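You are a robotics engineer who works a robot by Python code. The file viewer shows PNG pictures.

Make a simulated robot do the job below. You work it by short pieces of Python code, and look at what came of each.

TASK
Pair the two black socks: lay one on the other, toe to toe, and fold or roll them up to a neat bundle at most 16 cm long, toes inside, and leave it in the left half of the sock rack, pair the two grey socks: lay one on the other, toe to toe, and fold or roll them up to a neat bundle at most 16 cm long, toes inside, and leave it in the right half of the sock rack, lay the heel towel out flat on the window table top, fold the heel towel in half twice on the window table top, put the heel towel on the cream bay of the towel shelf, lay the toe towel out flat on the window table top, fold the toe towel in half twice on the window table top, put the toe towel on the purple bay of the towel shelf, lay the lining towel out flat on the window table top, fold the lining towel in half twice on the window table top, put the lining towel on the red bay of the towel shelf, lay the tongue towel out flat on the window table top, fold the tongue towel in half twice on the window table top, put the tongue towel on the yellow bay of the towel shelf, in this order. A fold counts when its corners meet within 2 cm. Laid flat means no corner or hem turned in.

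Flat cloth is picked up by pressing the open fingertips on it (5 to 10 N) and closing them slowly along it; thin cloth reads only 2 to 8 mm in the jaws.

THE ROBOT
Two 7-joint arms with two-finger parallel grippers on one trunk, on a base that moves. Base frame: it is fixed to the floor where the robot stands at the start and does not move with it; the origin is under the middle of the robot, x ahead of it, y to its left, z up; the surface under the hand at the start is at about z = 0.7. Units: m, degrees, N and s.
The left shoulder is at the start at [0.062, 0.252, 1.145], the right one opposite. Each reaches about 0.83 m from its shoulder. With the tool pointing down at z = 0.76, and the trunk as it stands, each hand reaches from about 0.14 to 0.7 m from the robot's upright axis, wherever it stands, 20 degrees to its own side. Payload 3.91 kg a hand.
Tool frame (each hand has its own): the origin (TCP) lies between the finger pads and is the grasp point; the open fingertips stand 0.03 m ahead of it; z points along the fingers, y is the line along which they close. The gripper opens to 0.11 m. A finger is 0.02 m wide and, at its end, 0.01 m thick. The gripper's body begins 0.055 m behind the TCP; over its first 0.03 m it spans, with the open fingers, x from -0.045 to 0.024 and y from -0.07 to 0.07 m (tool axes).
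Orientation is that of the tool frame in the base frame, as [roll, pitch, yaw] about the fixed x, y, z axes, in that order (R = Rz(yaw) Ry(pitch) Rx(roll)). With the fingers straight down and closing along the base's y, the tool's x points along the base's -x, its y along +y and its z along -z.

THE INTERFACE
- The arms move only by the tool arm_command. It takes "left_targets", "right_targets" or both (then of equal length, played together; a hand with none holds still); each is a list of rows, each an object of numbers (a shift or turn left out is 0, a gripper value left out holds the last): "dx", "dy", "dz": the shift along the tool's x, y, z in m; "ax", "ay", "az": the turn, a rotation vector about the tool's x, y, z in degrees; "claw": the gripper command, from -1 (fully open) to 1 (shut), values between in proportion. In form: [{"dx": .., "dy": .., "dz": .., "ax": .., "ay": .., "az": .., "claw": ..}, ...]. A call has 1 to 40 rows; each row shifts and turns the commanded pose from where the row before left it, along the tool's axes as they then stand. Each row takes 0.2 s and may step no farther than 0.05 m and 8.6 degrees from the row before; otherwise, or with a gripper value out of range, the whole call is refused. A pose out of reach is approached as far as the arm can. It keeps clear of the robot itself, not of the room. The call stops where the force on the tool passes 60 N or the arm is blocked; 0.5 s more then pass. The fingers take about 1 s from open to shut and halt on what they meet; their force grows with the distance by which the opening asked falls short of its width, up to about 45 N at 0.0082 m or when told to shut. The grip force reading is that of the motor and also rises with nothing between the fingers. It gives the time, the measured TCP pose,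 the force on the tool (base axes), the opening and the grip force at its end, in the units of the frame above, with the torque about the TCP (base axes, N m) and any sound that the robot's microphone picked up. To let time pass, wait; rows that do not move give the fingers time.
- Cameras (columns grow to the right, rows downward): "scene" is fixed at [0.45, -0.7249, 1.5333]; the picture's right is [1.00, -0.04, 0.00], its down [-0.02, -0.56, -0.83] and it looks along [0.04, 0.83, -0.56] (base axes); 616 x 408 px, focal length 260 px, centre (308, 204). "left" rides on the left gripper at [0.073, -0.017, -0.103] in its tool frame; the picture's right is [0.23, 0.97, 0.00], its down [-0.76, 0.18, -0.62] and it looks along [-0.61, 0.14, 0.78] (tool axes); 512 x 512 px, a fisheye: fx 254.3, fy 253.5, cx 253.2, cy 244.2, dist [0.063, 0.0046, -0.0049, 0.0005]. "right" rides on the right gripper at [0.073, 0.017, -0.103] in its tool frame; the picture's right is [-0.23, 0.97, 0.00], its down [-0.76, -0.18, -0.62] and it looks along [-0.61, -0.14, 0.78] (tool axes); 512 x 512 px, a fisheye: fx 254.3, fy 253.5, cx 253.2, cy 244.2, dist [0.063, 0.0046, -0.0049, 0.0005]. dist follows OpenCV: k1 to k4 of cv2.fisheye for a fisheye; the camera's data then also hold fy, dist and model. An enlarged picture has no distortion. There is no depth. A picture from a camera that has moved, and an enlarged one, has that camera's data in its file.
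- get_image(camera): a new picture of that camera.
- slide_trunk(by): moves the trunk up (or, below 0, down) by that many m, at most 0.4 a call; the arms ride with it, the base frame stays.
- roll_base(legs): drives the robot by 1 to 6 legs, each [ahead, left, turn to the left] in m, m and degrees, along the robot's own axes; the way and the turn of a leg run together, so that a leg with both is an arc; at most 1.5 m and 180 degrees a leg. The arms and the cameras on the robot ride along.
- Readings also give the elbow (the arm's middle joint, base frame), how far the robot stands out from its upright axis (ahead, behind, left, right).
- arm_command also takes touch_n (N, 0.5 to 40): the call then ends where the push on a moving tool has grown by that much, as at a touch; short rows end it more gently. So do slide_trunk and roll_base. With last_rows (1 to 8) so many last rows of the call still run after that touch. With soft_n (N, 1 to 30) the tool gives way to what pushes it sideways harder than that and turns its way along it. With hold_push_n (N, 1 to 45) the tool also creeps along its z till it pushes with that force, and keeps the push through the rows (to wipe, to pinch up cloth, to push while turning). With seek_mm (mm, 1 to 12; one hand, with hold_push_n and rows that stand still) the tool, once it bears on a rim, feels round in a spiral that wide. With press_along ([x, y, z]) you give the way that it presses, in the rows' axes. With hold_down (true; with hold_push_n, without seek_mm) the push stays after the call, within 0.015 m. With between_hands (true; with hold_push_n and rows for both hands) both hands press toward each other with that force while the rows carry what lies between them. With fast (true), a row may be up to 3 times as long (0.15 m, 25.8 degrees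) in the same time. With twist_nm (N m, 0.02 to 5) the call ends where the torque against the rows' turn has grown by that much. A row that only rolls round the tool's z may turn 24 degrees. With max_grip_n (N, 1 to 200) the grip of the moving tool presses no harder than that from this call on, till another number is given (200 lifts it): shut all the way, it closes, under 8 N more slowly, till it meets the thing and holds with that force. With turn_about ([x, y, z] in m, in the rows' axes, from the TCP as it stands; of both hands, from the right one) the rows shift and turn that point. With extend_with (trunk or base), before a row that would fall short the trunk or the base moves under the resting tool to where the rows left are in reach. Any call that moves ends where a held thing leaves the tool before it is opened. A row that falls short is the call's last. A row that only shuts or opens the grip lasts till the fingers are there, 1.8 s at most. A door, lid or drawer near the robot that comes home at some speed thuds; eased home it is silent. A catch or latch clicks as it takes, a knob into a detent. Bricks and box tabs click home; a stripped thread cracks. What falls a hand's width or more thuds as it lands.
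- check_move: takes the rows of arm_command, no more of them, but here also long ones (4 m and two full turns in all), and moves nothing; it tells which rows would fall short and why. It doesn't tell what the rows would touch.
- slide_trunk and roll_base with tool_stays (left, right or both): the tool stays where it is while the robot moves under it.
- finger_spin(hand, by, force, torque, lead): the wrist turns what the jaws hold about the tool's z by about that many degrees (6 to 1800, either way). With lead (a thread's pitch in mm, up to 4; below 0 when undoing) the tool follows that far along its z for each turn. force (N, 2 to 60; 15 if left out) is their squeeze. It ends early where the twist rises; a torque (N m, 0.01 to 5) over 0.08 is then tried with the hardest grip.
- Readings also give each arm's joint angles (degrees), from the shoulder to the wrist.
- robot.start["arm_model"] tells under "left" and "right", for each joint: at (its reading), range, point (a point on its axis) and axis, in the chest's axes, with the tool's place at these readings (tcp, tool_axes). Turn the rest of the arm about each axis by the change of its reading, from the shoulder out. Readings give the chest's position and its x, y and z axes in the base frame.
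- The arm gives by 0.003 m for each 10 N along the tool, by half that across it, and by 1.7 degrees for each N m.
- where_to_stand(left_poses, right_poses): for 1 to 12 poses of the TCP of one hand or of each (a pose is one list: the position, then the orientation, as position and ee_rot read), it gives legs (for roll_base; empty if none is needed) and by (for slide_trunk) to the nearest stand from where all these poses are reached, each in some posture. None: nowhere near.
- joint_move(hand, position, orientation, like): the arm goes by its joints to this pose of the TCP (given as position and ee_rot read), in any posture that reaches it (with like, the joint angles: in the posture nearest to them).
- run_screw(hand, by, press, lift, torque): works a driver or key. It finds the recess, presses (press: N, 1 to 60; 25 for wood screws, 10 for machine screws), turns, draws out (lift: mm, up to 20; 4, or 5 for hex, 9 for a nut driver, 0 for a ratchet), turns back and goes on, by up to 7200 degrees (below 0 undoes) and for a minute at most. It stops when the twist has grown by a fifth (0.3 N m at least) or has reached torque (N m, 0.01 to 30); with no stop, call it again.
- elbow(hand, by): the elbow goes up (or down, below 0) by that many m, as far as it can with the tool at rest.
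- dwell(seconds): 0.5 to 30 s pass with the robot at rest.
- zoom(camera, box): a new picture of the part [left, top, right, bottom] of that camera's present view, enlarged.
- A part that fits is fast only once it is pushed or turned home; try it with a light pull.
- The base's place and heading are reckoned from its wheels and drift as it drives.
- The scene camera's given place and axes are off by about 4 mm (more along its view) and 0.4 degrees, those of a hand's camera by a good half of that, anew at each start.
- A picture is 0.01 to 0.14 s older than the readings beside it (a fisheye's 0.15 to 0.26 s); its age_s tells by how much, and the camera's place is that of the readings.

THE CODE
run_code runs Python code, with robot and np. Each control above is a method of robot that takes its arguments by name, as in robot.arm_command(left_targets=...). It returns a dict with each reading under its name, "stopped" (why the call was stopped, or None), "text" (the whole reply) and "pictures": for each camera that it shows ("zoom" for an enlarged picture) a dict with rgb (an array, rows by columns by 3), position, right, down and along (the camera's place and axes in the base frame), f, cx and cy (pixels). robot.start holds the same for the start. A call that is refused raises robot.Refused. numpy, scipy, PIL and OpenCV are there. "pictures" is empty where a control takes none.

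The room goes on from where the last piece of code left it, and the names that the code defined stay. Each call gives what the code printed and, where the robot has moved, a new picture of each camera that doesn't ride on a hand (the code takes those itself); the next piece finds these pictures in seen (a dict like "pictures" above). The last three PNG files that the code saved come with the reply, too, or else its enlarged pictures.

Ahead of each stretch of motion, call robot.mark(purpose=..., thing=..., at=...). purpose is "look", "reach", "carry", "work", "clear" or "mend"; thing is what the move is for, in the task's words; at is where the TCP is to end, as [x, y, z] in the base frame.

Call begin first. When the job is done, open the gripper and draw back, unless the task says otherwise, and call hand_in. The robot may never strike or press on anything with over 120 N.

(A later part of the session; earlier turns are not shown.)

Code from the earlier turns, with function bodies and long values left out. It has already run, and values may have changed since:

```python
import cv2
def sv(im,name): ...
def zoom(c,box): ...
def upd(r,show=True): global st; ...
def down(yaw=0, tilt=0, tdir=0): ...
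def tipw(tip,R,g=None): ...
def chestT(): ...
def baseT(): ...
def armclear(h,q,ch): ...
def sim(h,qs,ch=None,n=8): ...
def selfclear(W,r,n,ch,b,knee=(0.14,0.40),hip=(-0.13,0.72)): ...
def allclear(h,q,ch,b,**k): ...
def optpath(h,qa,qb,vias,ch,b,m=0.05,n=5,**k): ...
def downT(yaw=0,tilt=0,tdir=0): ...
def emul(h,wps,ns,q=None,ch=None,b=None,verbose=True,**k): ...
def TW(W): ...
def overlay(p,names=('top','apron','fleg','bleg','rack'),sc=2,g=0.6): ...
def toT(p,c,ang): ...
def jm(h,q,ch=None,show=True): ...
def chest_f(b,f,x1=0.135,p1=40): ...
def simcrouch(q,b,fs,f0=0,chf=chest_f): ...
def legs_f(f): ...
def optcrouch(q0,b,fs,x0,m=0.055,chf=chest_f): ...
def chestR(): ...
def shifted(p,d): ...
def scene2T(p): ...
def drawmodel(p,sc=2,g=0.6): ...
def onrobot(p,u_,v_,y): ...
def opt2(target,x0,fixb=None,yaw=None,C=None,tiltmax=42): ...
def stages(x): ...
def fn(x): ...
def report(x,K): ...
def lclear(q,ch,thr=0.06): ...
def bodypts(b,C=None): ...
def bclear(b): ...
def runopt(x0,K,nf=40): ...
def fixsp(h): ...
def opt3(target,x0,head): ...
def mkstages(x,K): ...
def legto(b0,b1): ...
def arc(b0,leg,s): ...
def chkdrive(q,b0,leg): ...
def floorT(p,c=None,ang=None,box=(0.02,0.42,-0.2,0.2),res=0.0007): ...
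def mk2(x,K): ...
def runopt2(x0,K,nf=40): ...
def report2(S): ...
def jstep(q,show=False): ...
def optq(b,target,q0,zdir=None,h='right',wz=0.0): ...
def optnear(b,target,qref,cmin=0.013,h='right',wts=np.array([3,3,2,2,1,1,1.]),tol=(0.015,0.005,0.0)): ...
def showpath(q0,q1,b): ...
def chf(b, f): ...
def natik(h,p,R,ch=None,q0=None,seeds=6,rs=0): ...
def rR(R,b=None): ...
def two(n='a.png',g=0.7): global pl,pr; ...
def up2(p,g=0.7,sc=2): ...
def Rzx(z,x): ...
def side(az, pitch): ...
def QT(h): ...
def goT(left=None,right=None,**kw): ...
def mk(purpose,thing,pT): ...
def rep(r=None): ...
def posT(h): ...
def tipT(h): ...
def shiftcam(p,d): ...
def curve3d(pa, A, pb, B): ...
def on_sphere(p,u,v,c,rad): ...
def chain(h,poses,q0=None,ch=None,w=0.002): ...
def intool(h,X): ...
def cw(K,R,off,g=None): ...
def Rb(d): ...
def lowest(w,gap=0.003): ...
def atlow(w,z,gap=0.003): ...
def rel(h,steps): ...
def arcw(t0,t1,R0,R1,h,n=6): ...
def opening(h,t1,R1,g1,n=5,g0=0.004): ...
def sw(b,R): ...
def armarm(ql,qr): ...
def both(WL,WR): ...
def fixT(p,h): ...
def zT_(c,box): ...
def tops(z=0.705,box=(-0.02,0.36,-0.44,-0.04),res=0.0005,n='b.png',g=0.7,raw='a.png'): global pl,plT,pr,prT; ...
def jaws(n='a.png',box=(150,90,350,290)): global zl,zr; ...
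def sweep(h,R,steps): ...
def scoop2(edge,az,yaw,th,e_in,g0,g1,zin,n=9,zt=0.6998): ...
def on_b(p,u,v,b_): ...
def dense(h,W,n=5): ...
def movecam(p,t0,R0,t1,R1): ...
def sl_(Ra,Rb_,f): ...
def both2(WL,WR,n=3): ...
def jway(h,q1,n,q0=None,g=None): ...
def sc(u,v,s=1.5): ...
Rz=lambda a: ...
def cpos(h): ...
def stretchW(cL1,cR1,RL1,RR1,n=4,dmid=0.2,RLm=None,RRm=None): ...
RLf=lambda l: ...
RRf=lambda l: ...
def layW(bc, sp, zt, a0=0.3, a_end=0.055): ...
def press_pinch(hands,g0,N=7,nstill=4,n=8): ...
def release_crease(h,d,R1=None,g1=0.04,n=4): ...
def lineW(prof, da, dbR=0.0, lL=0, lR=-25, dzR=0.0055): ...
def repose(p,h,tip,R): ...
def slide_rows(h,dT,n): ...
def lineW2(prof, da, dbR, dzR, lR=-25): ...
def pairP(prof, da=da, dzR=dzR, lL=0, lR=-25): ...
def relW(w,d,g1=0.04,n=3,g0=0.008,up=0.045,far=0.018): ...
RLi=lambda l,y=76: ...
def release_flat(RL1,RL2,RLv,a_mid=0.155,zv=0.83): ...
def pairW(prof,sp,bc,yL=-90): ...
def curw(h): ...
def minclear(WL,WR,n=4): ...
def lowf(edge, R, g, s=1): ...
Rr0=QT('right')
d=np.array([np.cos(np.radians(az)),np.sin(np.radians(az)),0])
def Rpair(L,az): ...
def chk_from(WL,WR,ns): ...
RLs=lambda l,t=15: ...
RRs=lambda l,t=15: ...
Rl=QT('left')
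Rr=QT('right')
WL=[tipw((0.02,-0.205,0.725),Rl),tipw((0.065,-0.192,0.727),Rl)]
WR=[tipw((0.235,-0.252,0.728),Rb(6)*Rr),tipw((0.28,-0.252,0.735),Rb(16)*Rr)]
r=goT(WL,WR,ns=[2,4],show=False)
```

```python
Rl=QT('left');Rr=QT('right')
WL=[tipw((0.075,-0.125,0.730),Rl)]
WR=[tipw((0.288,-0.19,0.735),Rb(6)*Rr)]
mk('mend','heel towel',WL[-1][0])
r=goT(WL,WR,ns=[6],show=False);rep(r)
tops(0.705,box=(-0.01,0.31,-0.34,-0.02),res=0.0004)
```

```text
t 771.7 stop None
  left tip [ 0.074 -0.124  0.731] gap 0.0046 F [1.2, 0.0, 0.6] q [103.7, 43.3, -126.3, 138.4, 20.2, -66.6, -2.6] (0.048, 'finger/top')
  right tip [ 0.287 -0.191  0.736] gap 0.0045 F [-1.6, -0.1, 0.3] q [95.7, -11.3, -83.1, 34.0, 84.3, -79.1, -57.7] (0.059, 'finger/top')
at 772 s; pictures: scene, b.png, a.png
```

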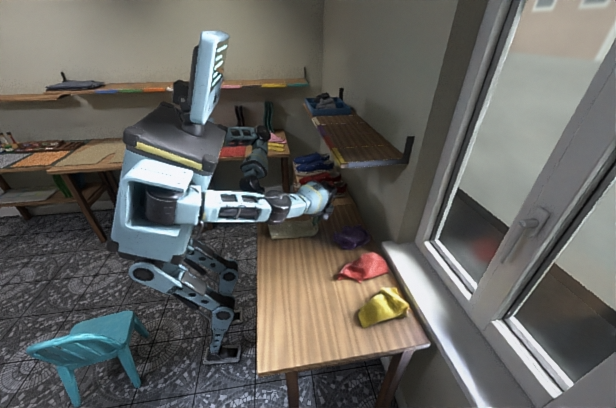

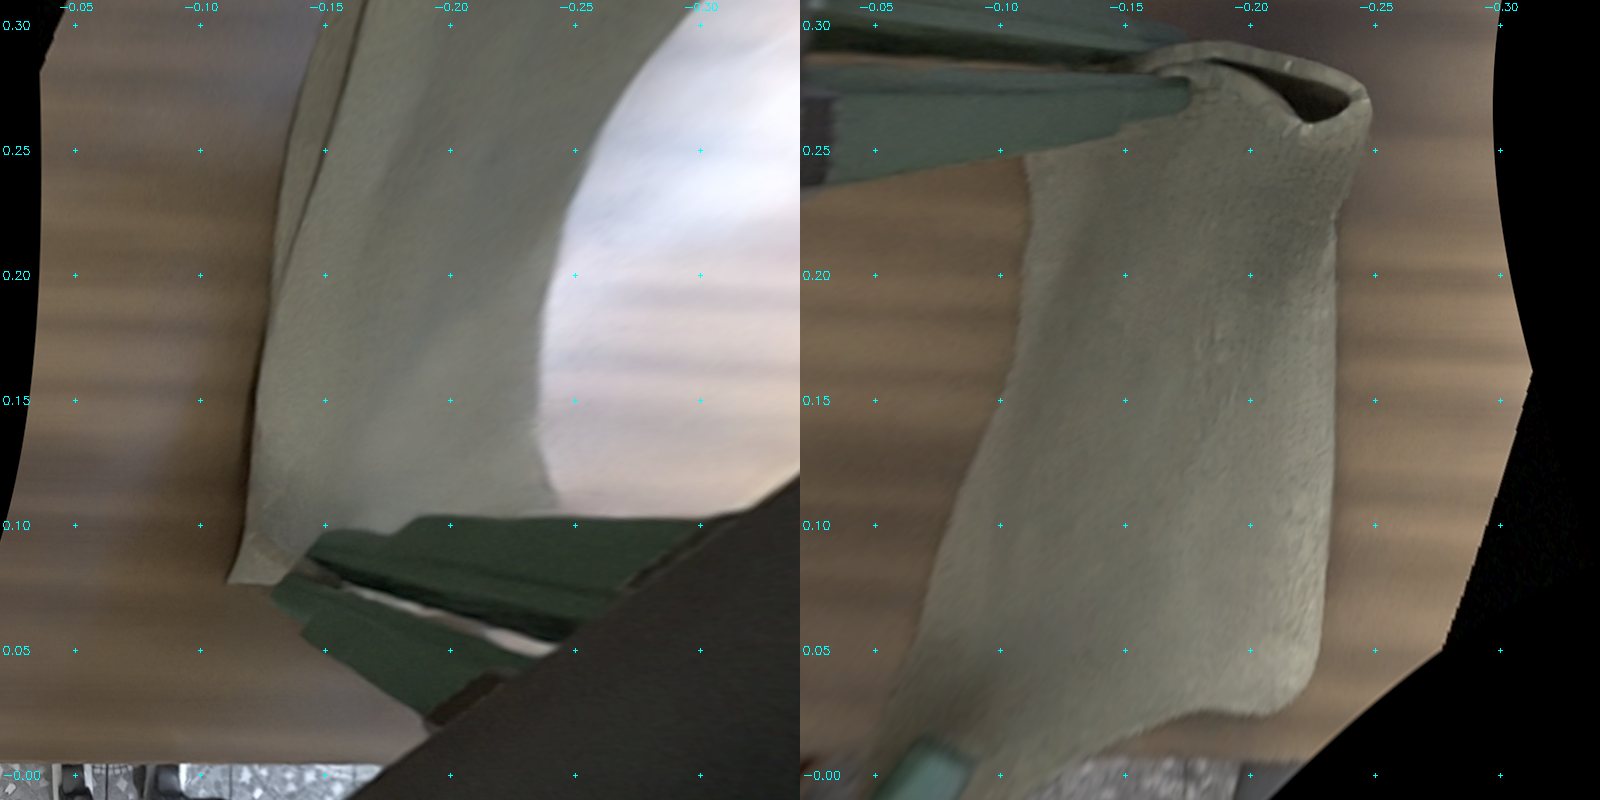

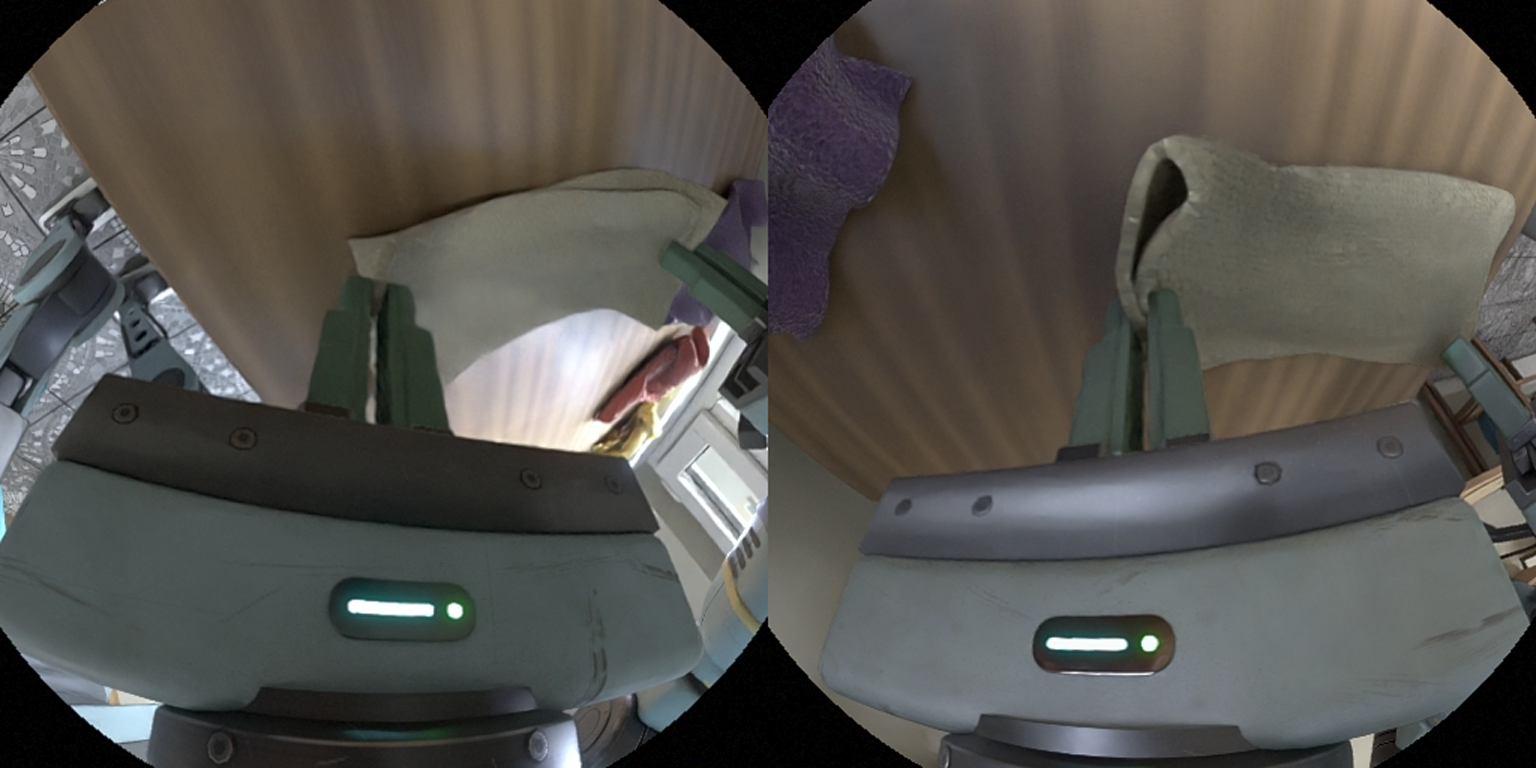

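```python
Rl=QT('left');t=np.array([0.086,-0.123,0.7145])
WL=[tipw(t,Rl)]+[tipw(t+(-d*0.024+[0,0,0.012])*(i+1)/4,Rl,0.0046+(0.038-0.0046)*(i+1)/4) for i in range(4)]+[tipw(t-d*0.03+[0,0.005,0.04],Rl),tipw((0.06,-0.075,0.775),RLs(12,20))]
minclear(WL,None)
mk('mend','heel towel',WL[0][0])
r=goT(WL,None,ns=[3,1,1,1,1,1,3],show=False);rep(r)
tops(0.705,box=(-0.01,0.31,-0.34,-0.02),res=0.0004)
```

```text
armarm (0.139, 'body', 'body', 3) L (0.031, 'finger/top', 3) R (0.059, 'finger/top', 0) err 0.145
Traceback (most recent call last):
  File "code400", line 5, in <module>
    r=goT(WL,None,ns=[3,1,1,1,1,1,3],show=False);rep(r)
  File "code191", line 8, in goT
    def goT(left=None,right=None,**kw): return go(left=TW(left) if left else None,right=TW(right) if right else None,**kw)
                                               ~~^^^^^^^^^^^^^^^^^^^^^^^^^^^^^^^^^^^^^^^^^^^^^^^^^^^^^^^^^^^^^^^^^^^^^^^^^
  File "code55", line 18, in go
    if 'every row is in reach' not in t and not force: raise RuntimeError(t)
                                                       ^^^^^^^^^^^^^^^^^^^^^
RuntimeError: left hand would fall short: row 8 (row 8: joint 4 at its end (1 is at the shoulder); short by 0.003 m and 0.0 degrees; another posture of the arm reaches the last pose; with extend_with the robot looks for a place from which the rows are in reach)
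at 772 s; pictures: scene
```

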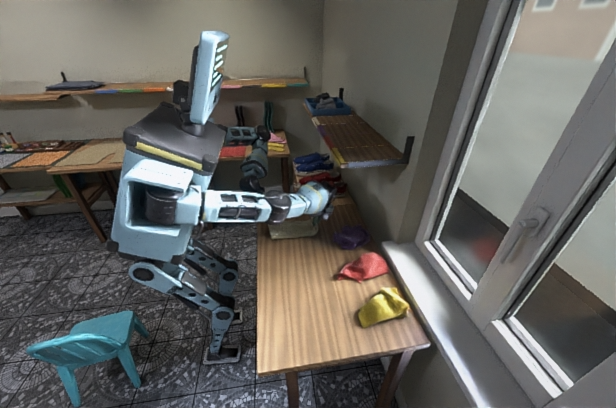

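```python
WL[5]=tipw(t-d*0.028+[0,0.005,0.038],Rb(-8)*Rl);WL[6]=tipw((0.075,-0.07,0.765),RLs(2,20))
minclear(WL,None)
r=goT(WL,None,ns=[3,1,1,1,1,1,3],show=False);rep(r)
tops(0.705,box=(-0.01,0.31,-0.34,-0.02),res=0.0004)
```

```text
armarm (0.139, 'body', 'body', 3) L (0.031, 'finger/top', 3) R (0.059, 'finger/top', 0) err 0
t 774.8 stop None
  left tip [ 0.076 -0.069  0.765] gap 0.0384 F [0.0, -0.3, 0.4] q [113.3, 62.4, -121.5, 133.2, 66.5, -46.5, -14.0] (0.09, 'finger/top')
  right tip [ 0.287 -0.191  0.736] gap 0.0045 F [0.7, -0.5, 0.7] q [95.6, -11.2, -83.1, 34.1, 84.3, -79.1, -57.7] (0.058, 'finger/top')
at 775 s; pictures: scene, b.png, a.png
```

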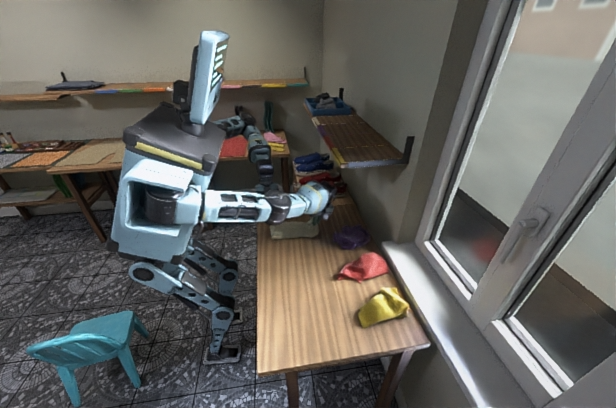

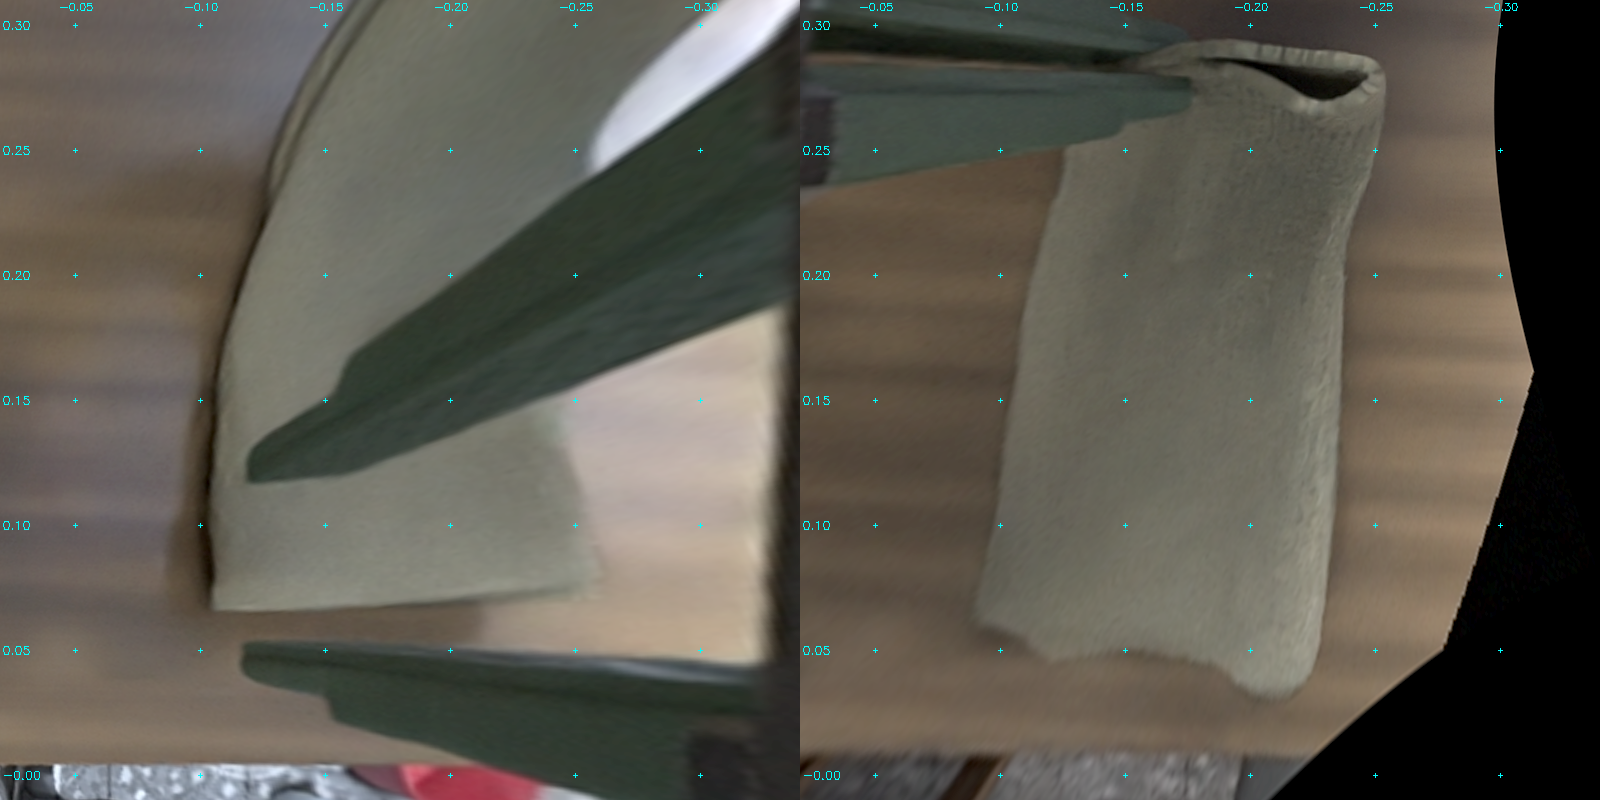

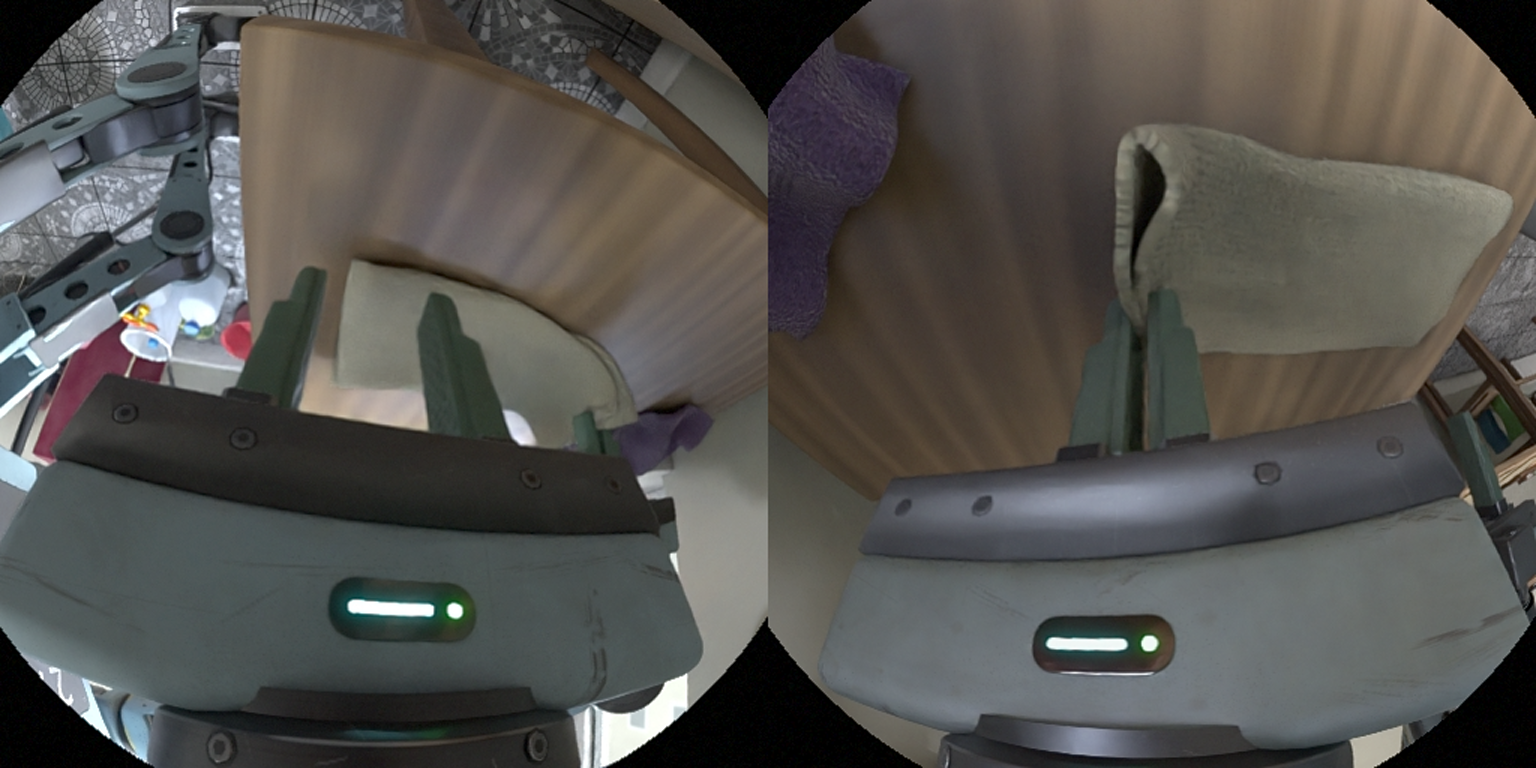

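```python
z1=zT_('left',[212,150,272,210]);z2=zT_('left',[370,215,440,295]);sv(np.hstack([up2(z1,sc=1.5),cv2.resize(up2(z2,sc=1.5),(768,768))]),'a.png')
p=zoom('scene',[262,200,332,255]);sv(up2(p,0.8,2),'b.png');pS=scene2T(p)
```

```text
at 775 s; pictures: a.png, b.png
```

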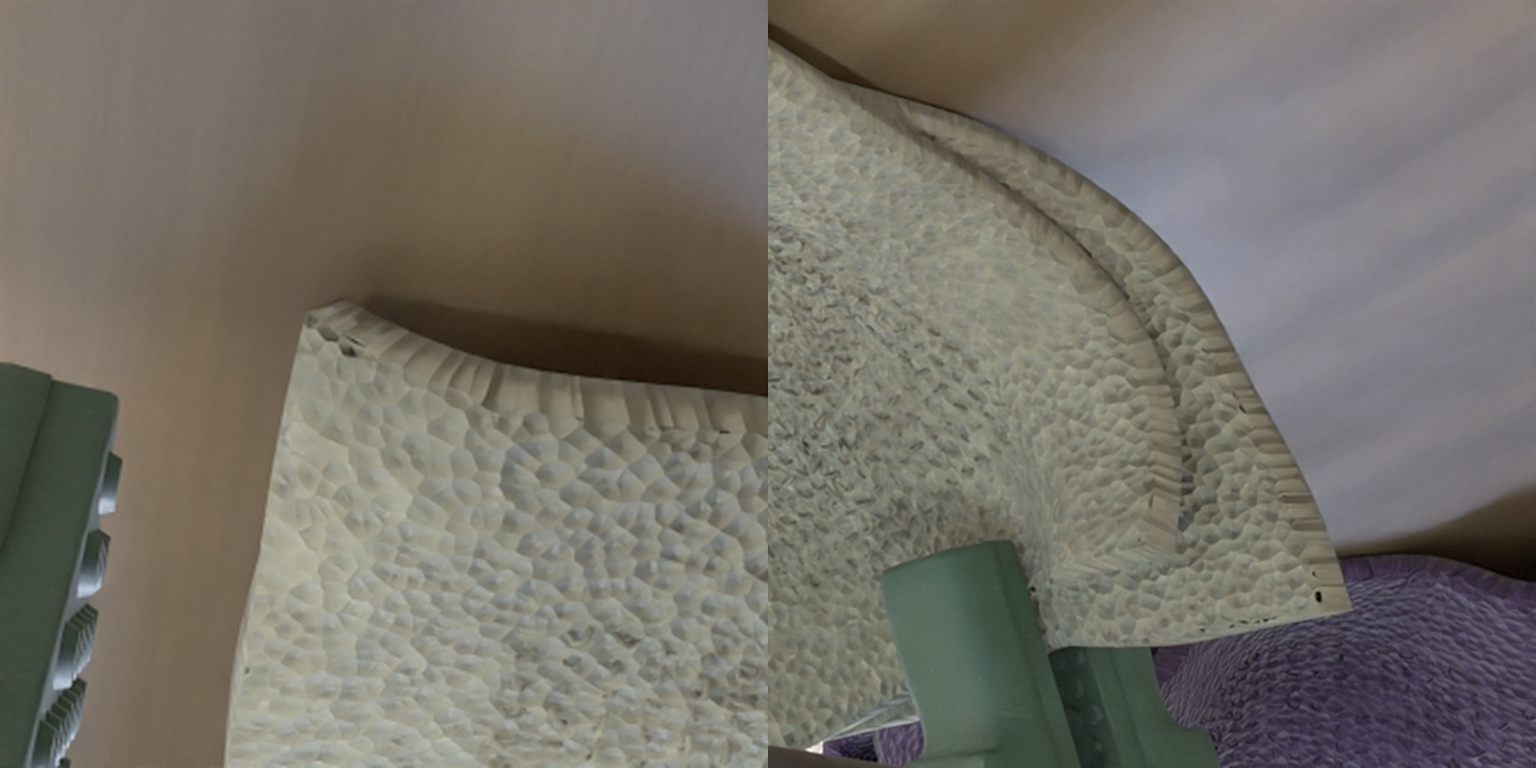

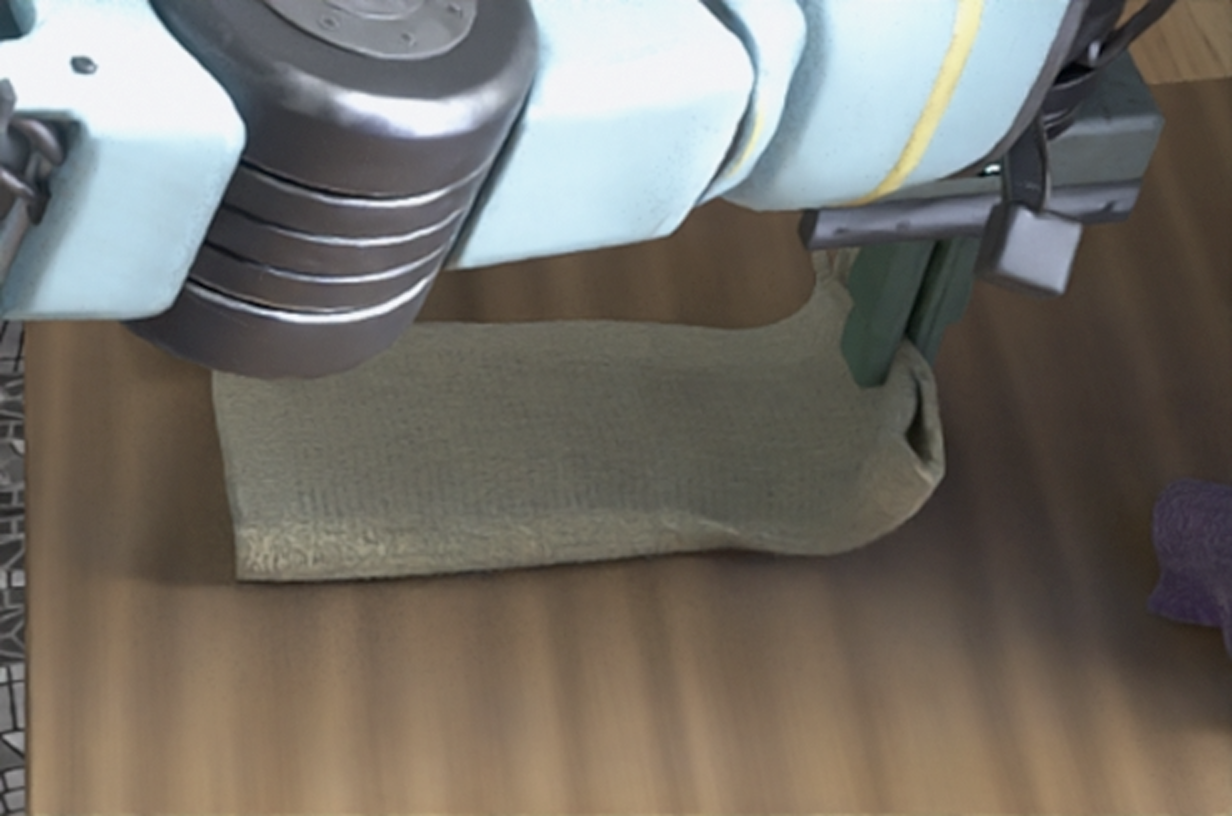

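```python
Rf=Rz(-3)*Rr0
arcF=[(0.262,-0.185,0.785,-35),(0.195,-0.173,0.806,-25),(0.128,-0.163,0.778,-10),(0.106,-0.159,0.742,-2)]
WR=[tipw((a,b,z),Rb(l)*Rf) for a,b,z,l in arcF]
if minclear(None,WR)>0.012:
    mk('work','heel towel',WR[-1][0])
    r=goT(None,WR,ns=[3,3,3,3],show=False);rep(r)
    tops(0.71,box=(-0.01,0.31,-0.34,-0.02),res=0.0004)
```

```text
armarm (0.043, 'body', 'body', 14) L (0.09, 'finger/top', 0) R (0.046, 'finger/top', 15) err 0
t 777.6 stop None
  left tip [ 0.076 -0.069  0.765] gap 0.0384 F [0.7, 0.0, -0.4] q [115.2, 61.9, -123.5, 133.3, 66.5, -45.7, -13.5] (0.09, 'finger/top')
  right tip [ 0.106 -0.157  0.743] gap 0.0045 F [-0.1, 0.1, 0.1] q [94.2, -6.4, -116.4, 107.5, 20.1, -92.6, 24.0] (0.047, 'finger/top')
at 778 s; pictures: scene, b.png, a.png
```

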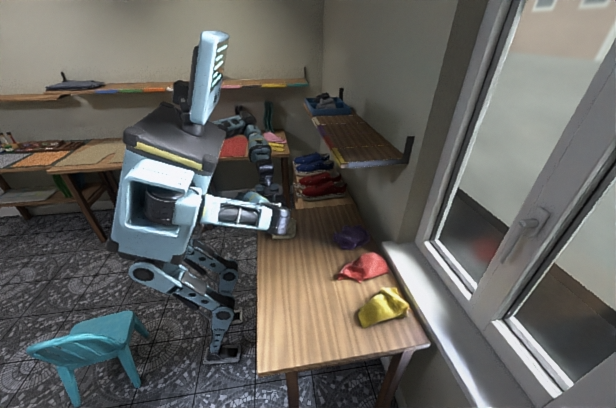

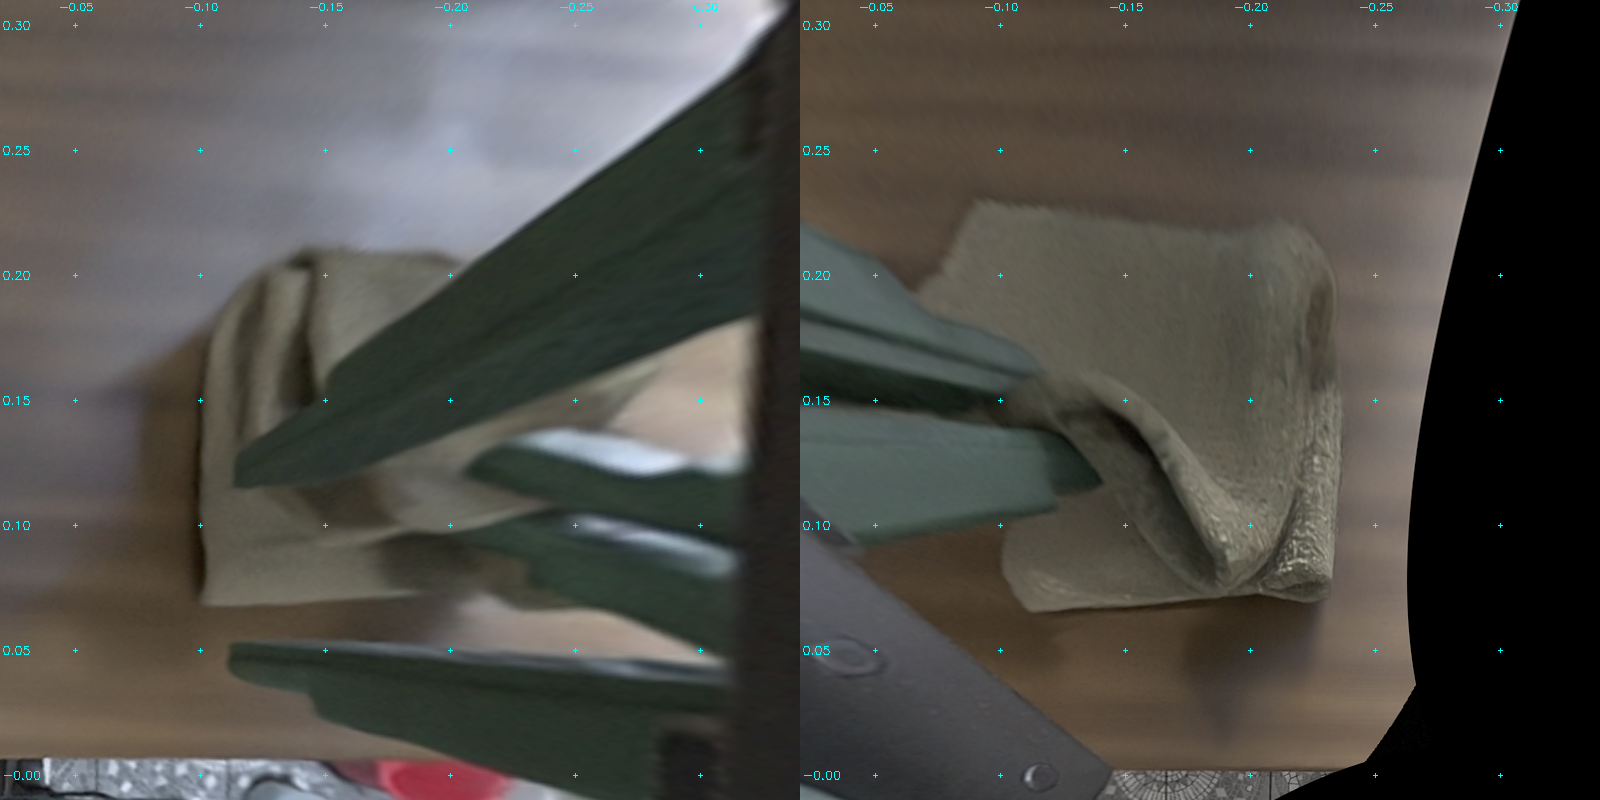

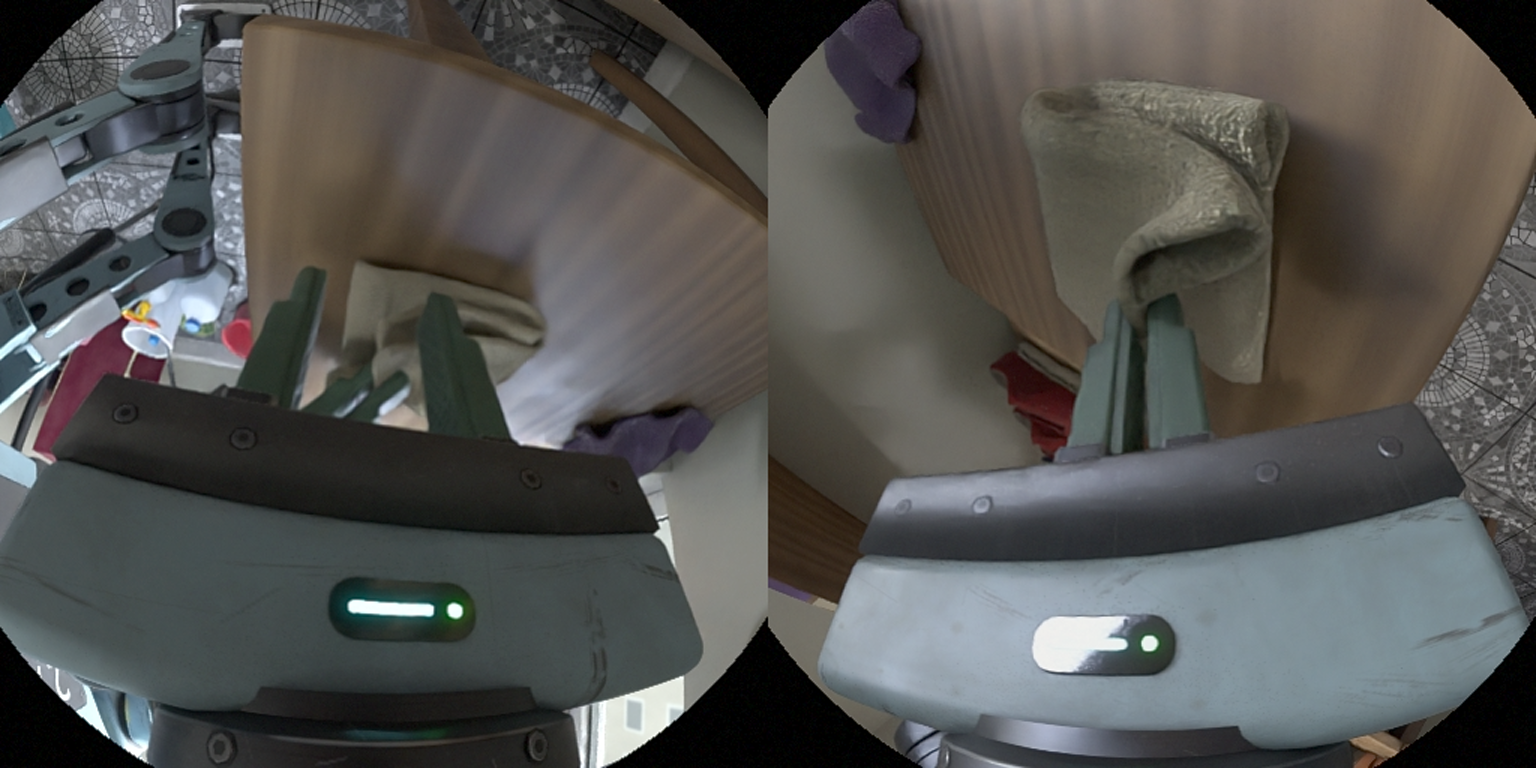

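```python
z1=zT_('left',[200,150,380,330]);z2=zT_('right',[160,50,380,270]);sv(np.hstack([up2(z1,sc=1.5),up2(z2,sc=1.5)]),'a.png')
p=zoom('scene',[255,200,315,250]);sv(up2(p,0.8,2),'b.png');pS=scene2T(p)
```

```text
at 778 s; pictures: a.png, b.png
```

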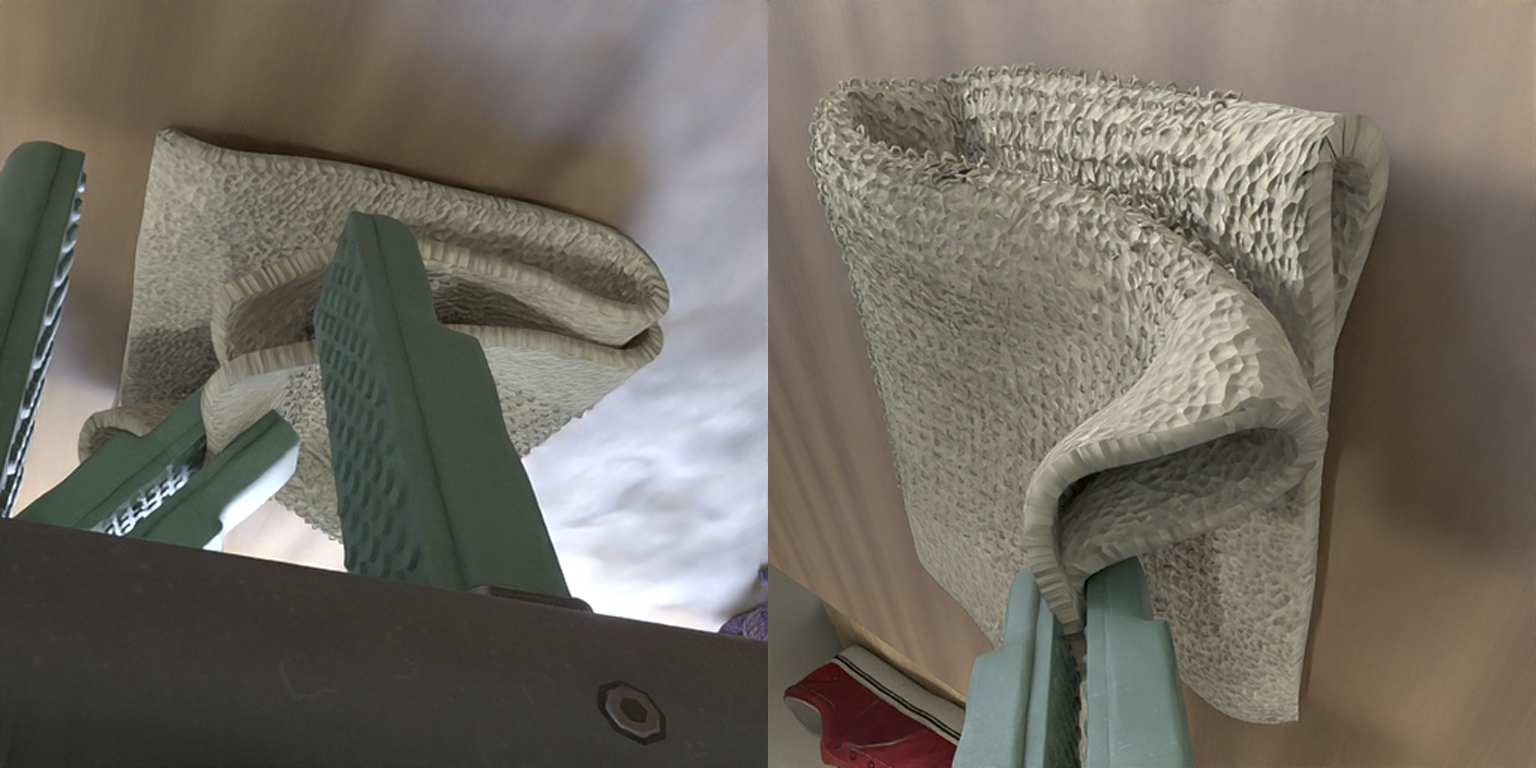

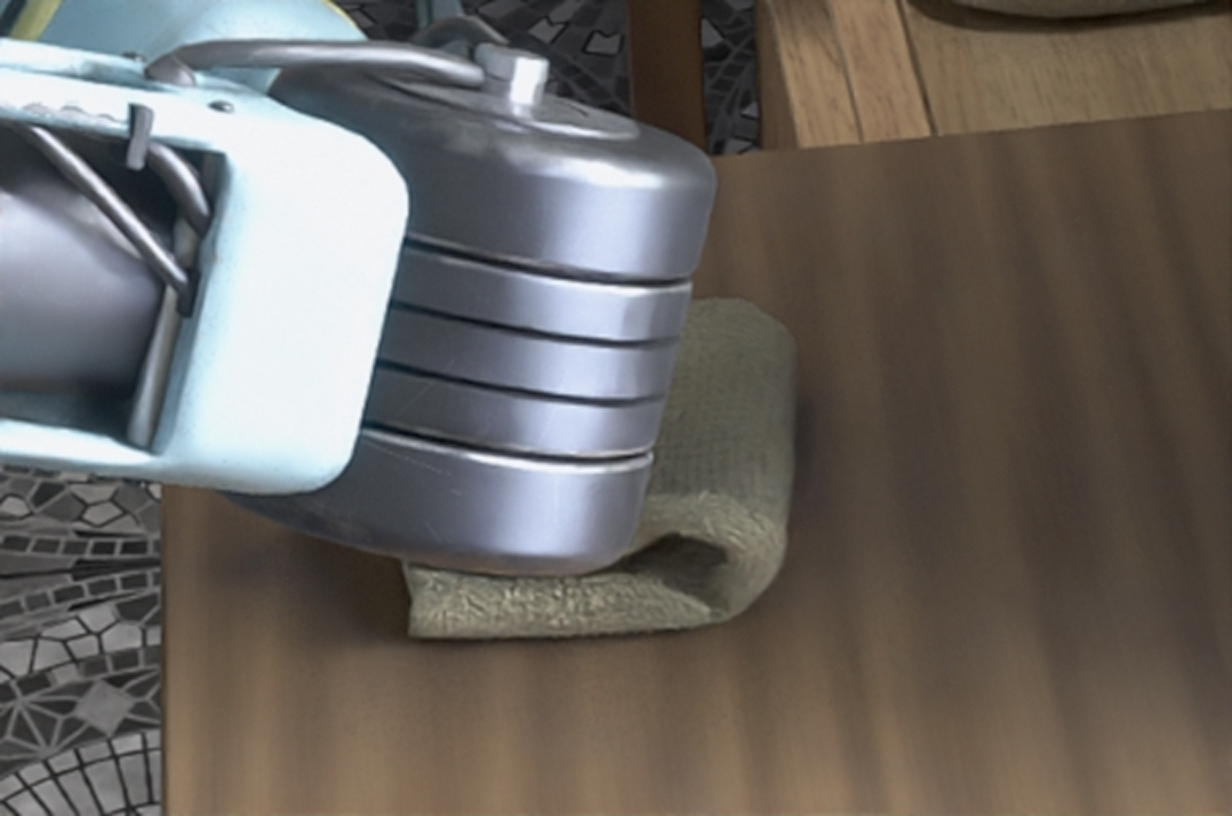

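```python
WR=[tipw((0.096,-0.159,0.726),Rb(0)*Rf)]
r=goT(None,WR,ns=[3],show=False);rep(r)
z1=zT_('left',[200,150,380,330]);z2=zT_('right',[160,50,380,270]);sv(np.hstack([up2(z1,sc=1.5),up2(z2,sc=1.5)]),'a.png')
tops(0.715,box=(0.0,0.24,-0.28,-0.04),res=0.0003,raw=None)
```

```text
t 778.7 stop None
  left tip [ 0.076 -0.069  0.765] gap 0.0384 F [1.2, 0.4, 1.1] q [115.2, 61.9, -123.5, 133.3, 66.5, -45.7, -13.5] (0.09, 'finger/top')
  right tip [ 0.097 -0.16   0.724] gap 0.0045 F [-0.5, 0.6, 0.6] q [91.8, -7.2, -119.7, 106.3, 16.0, -93.7, 26.2] (0.028, 'finger/top')
at 779 s; pictures: scene, a.png, b.png
```

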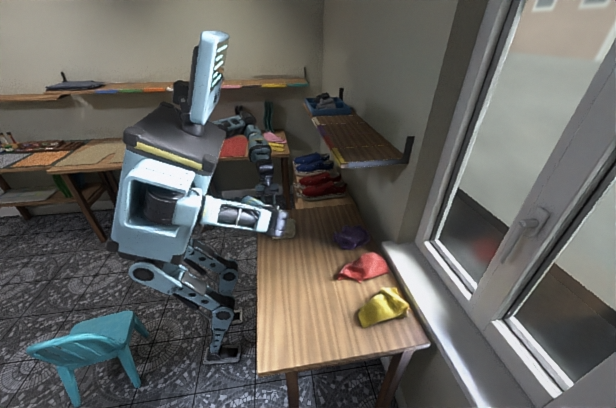

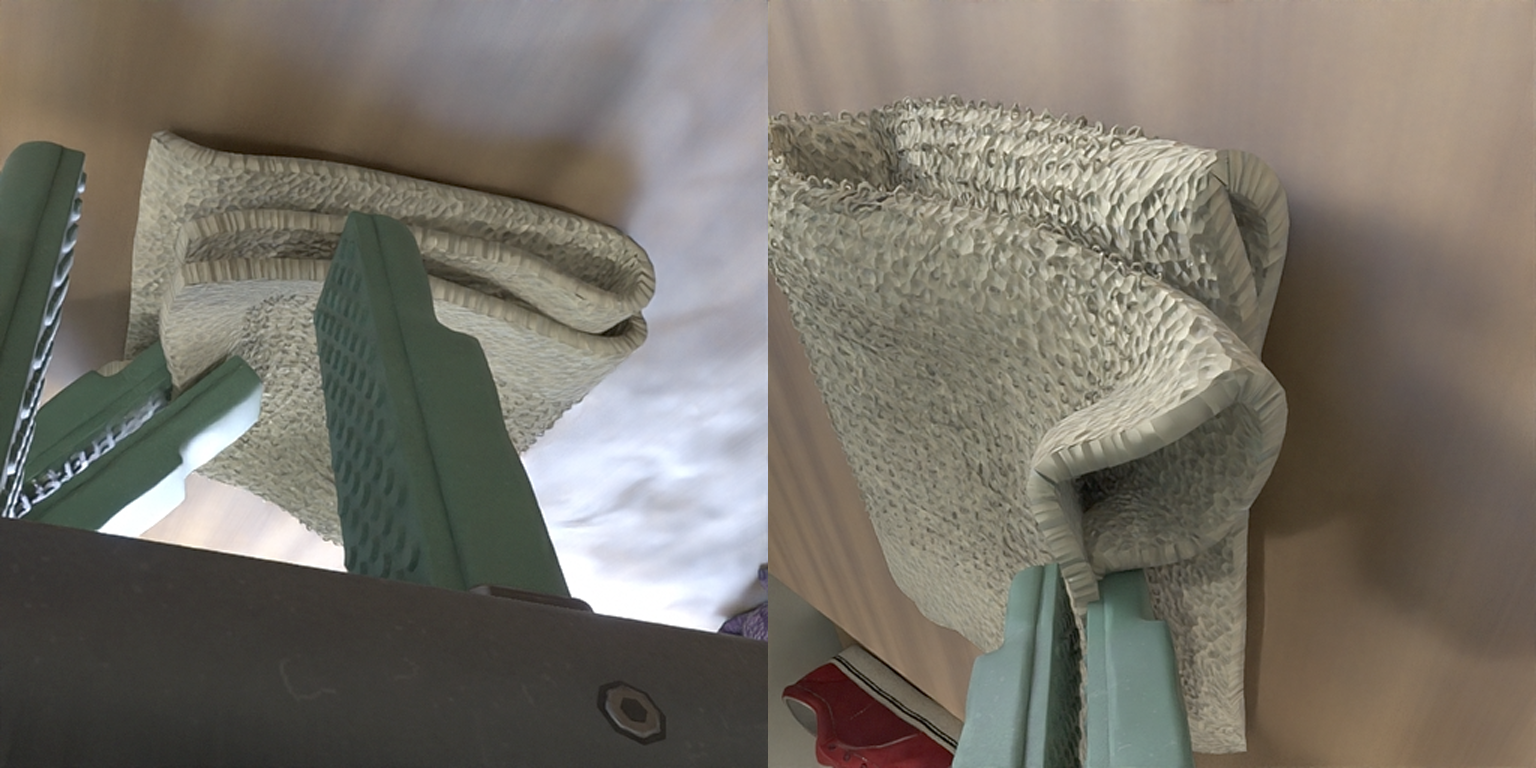

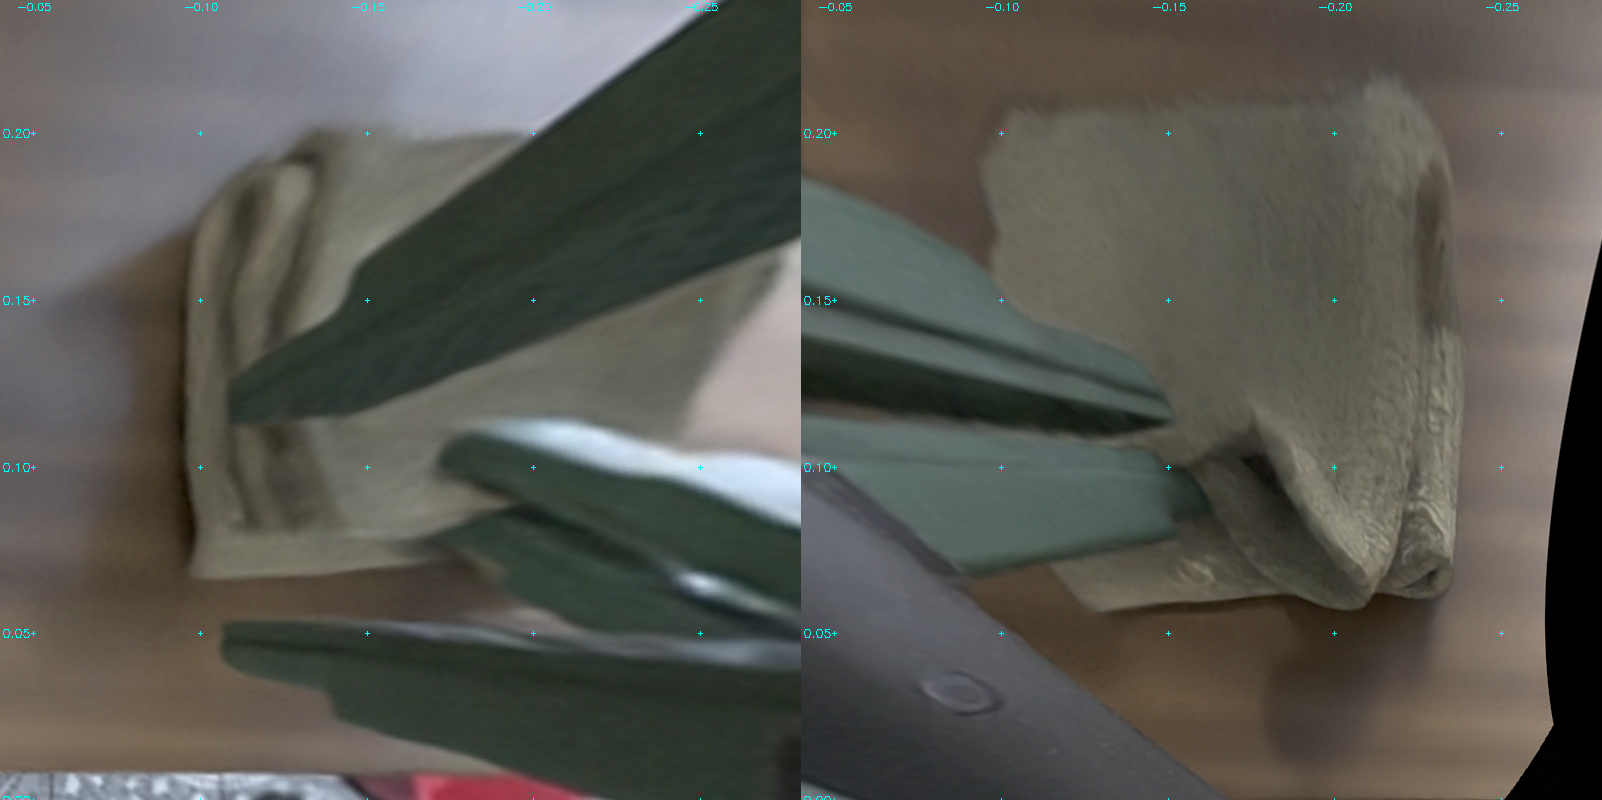

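```python
Rr=QT('right');zt_=Rr.apply([0,0,1]);t=tipT('right');e=t+Rr.apply([0,0.002,0])+[-0.002,0.002,0]
WR=[lowf(e,Rr,0.010),lowf(e-zt_*0.006+[-0.003,0,-0.002],Rr,0.018),lowf(e-zt_*0.016+[-0.008,0,-0.003],Rr,0.024),lowf(e-zt_*0.035+[-0.01,0,0.0],Rr,0.028),tipw((0.06,-0.20,0.78),Rb(-15)*Rr,0.03)]
if minclear(None,WR)>0.012:
    mk('clear','heel towel',WR[-1][0])
    r=goT(None,WR,ns=[2,1,1,1,3],show=False);rep(r)
    upd(robot.dwell(seconds=1.5),False)
    z1=zT_('left',[200,150,380,330]);z2=zT_('right',[140,60,360,280]);sv(np.hstack([up2(z1,sc=1.5),up2(z2,sc=1.5)]),'a.png')
    tops(0.712,box=(0.0,0.24,-0.28,-0.04),res=0.0003,raw=None)
```

```text
armarm (0.044, 'body', 'body', 14) L (0.09, 'finger/top', 0) R (0.027, 'finger/top', 0) err 0
t 780.9 stop None
  left tip [ 0.076 -0.069  0.765] gap 0.0384 F [0.1, 0.2, 0.1] q [115.3, 62.0, -123.5, 133.4, 66.6, -45.8, -13.5] (0.09, 'finger/top')
  right tip [ 0.06  -0.198  0.781] gap 0.0299 F [0.5, -0.8, 0.4] q [95.1, 2.0, -107.3, 122.9, 32.4, -96.5, 22.1] (0.095, 'finger/top')
at 782 s; pictures: scene, a.png, b.png
```

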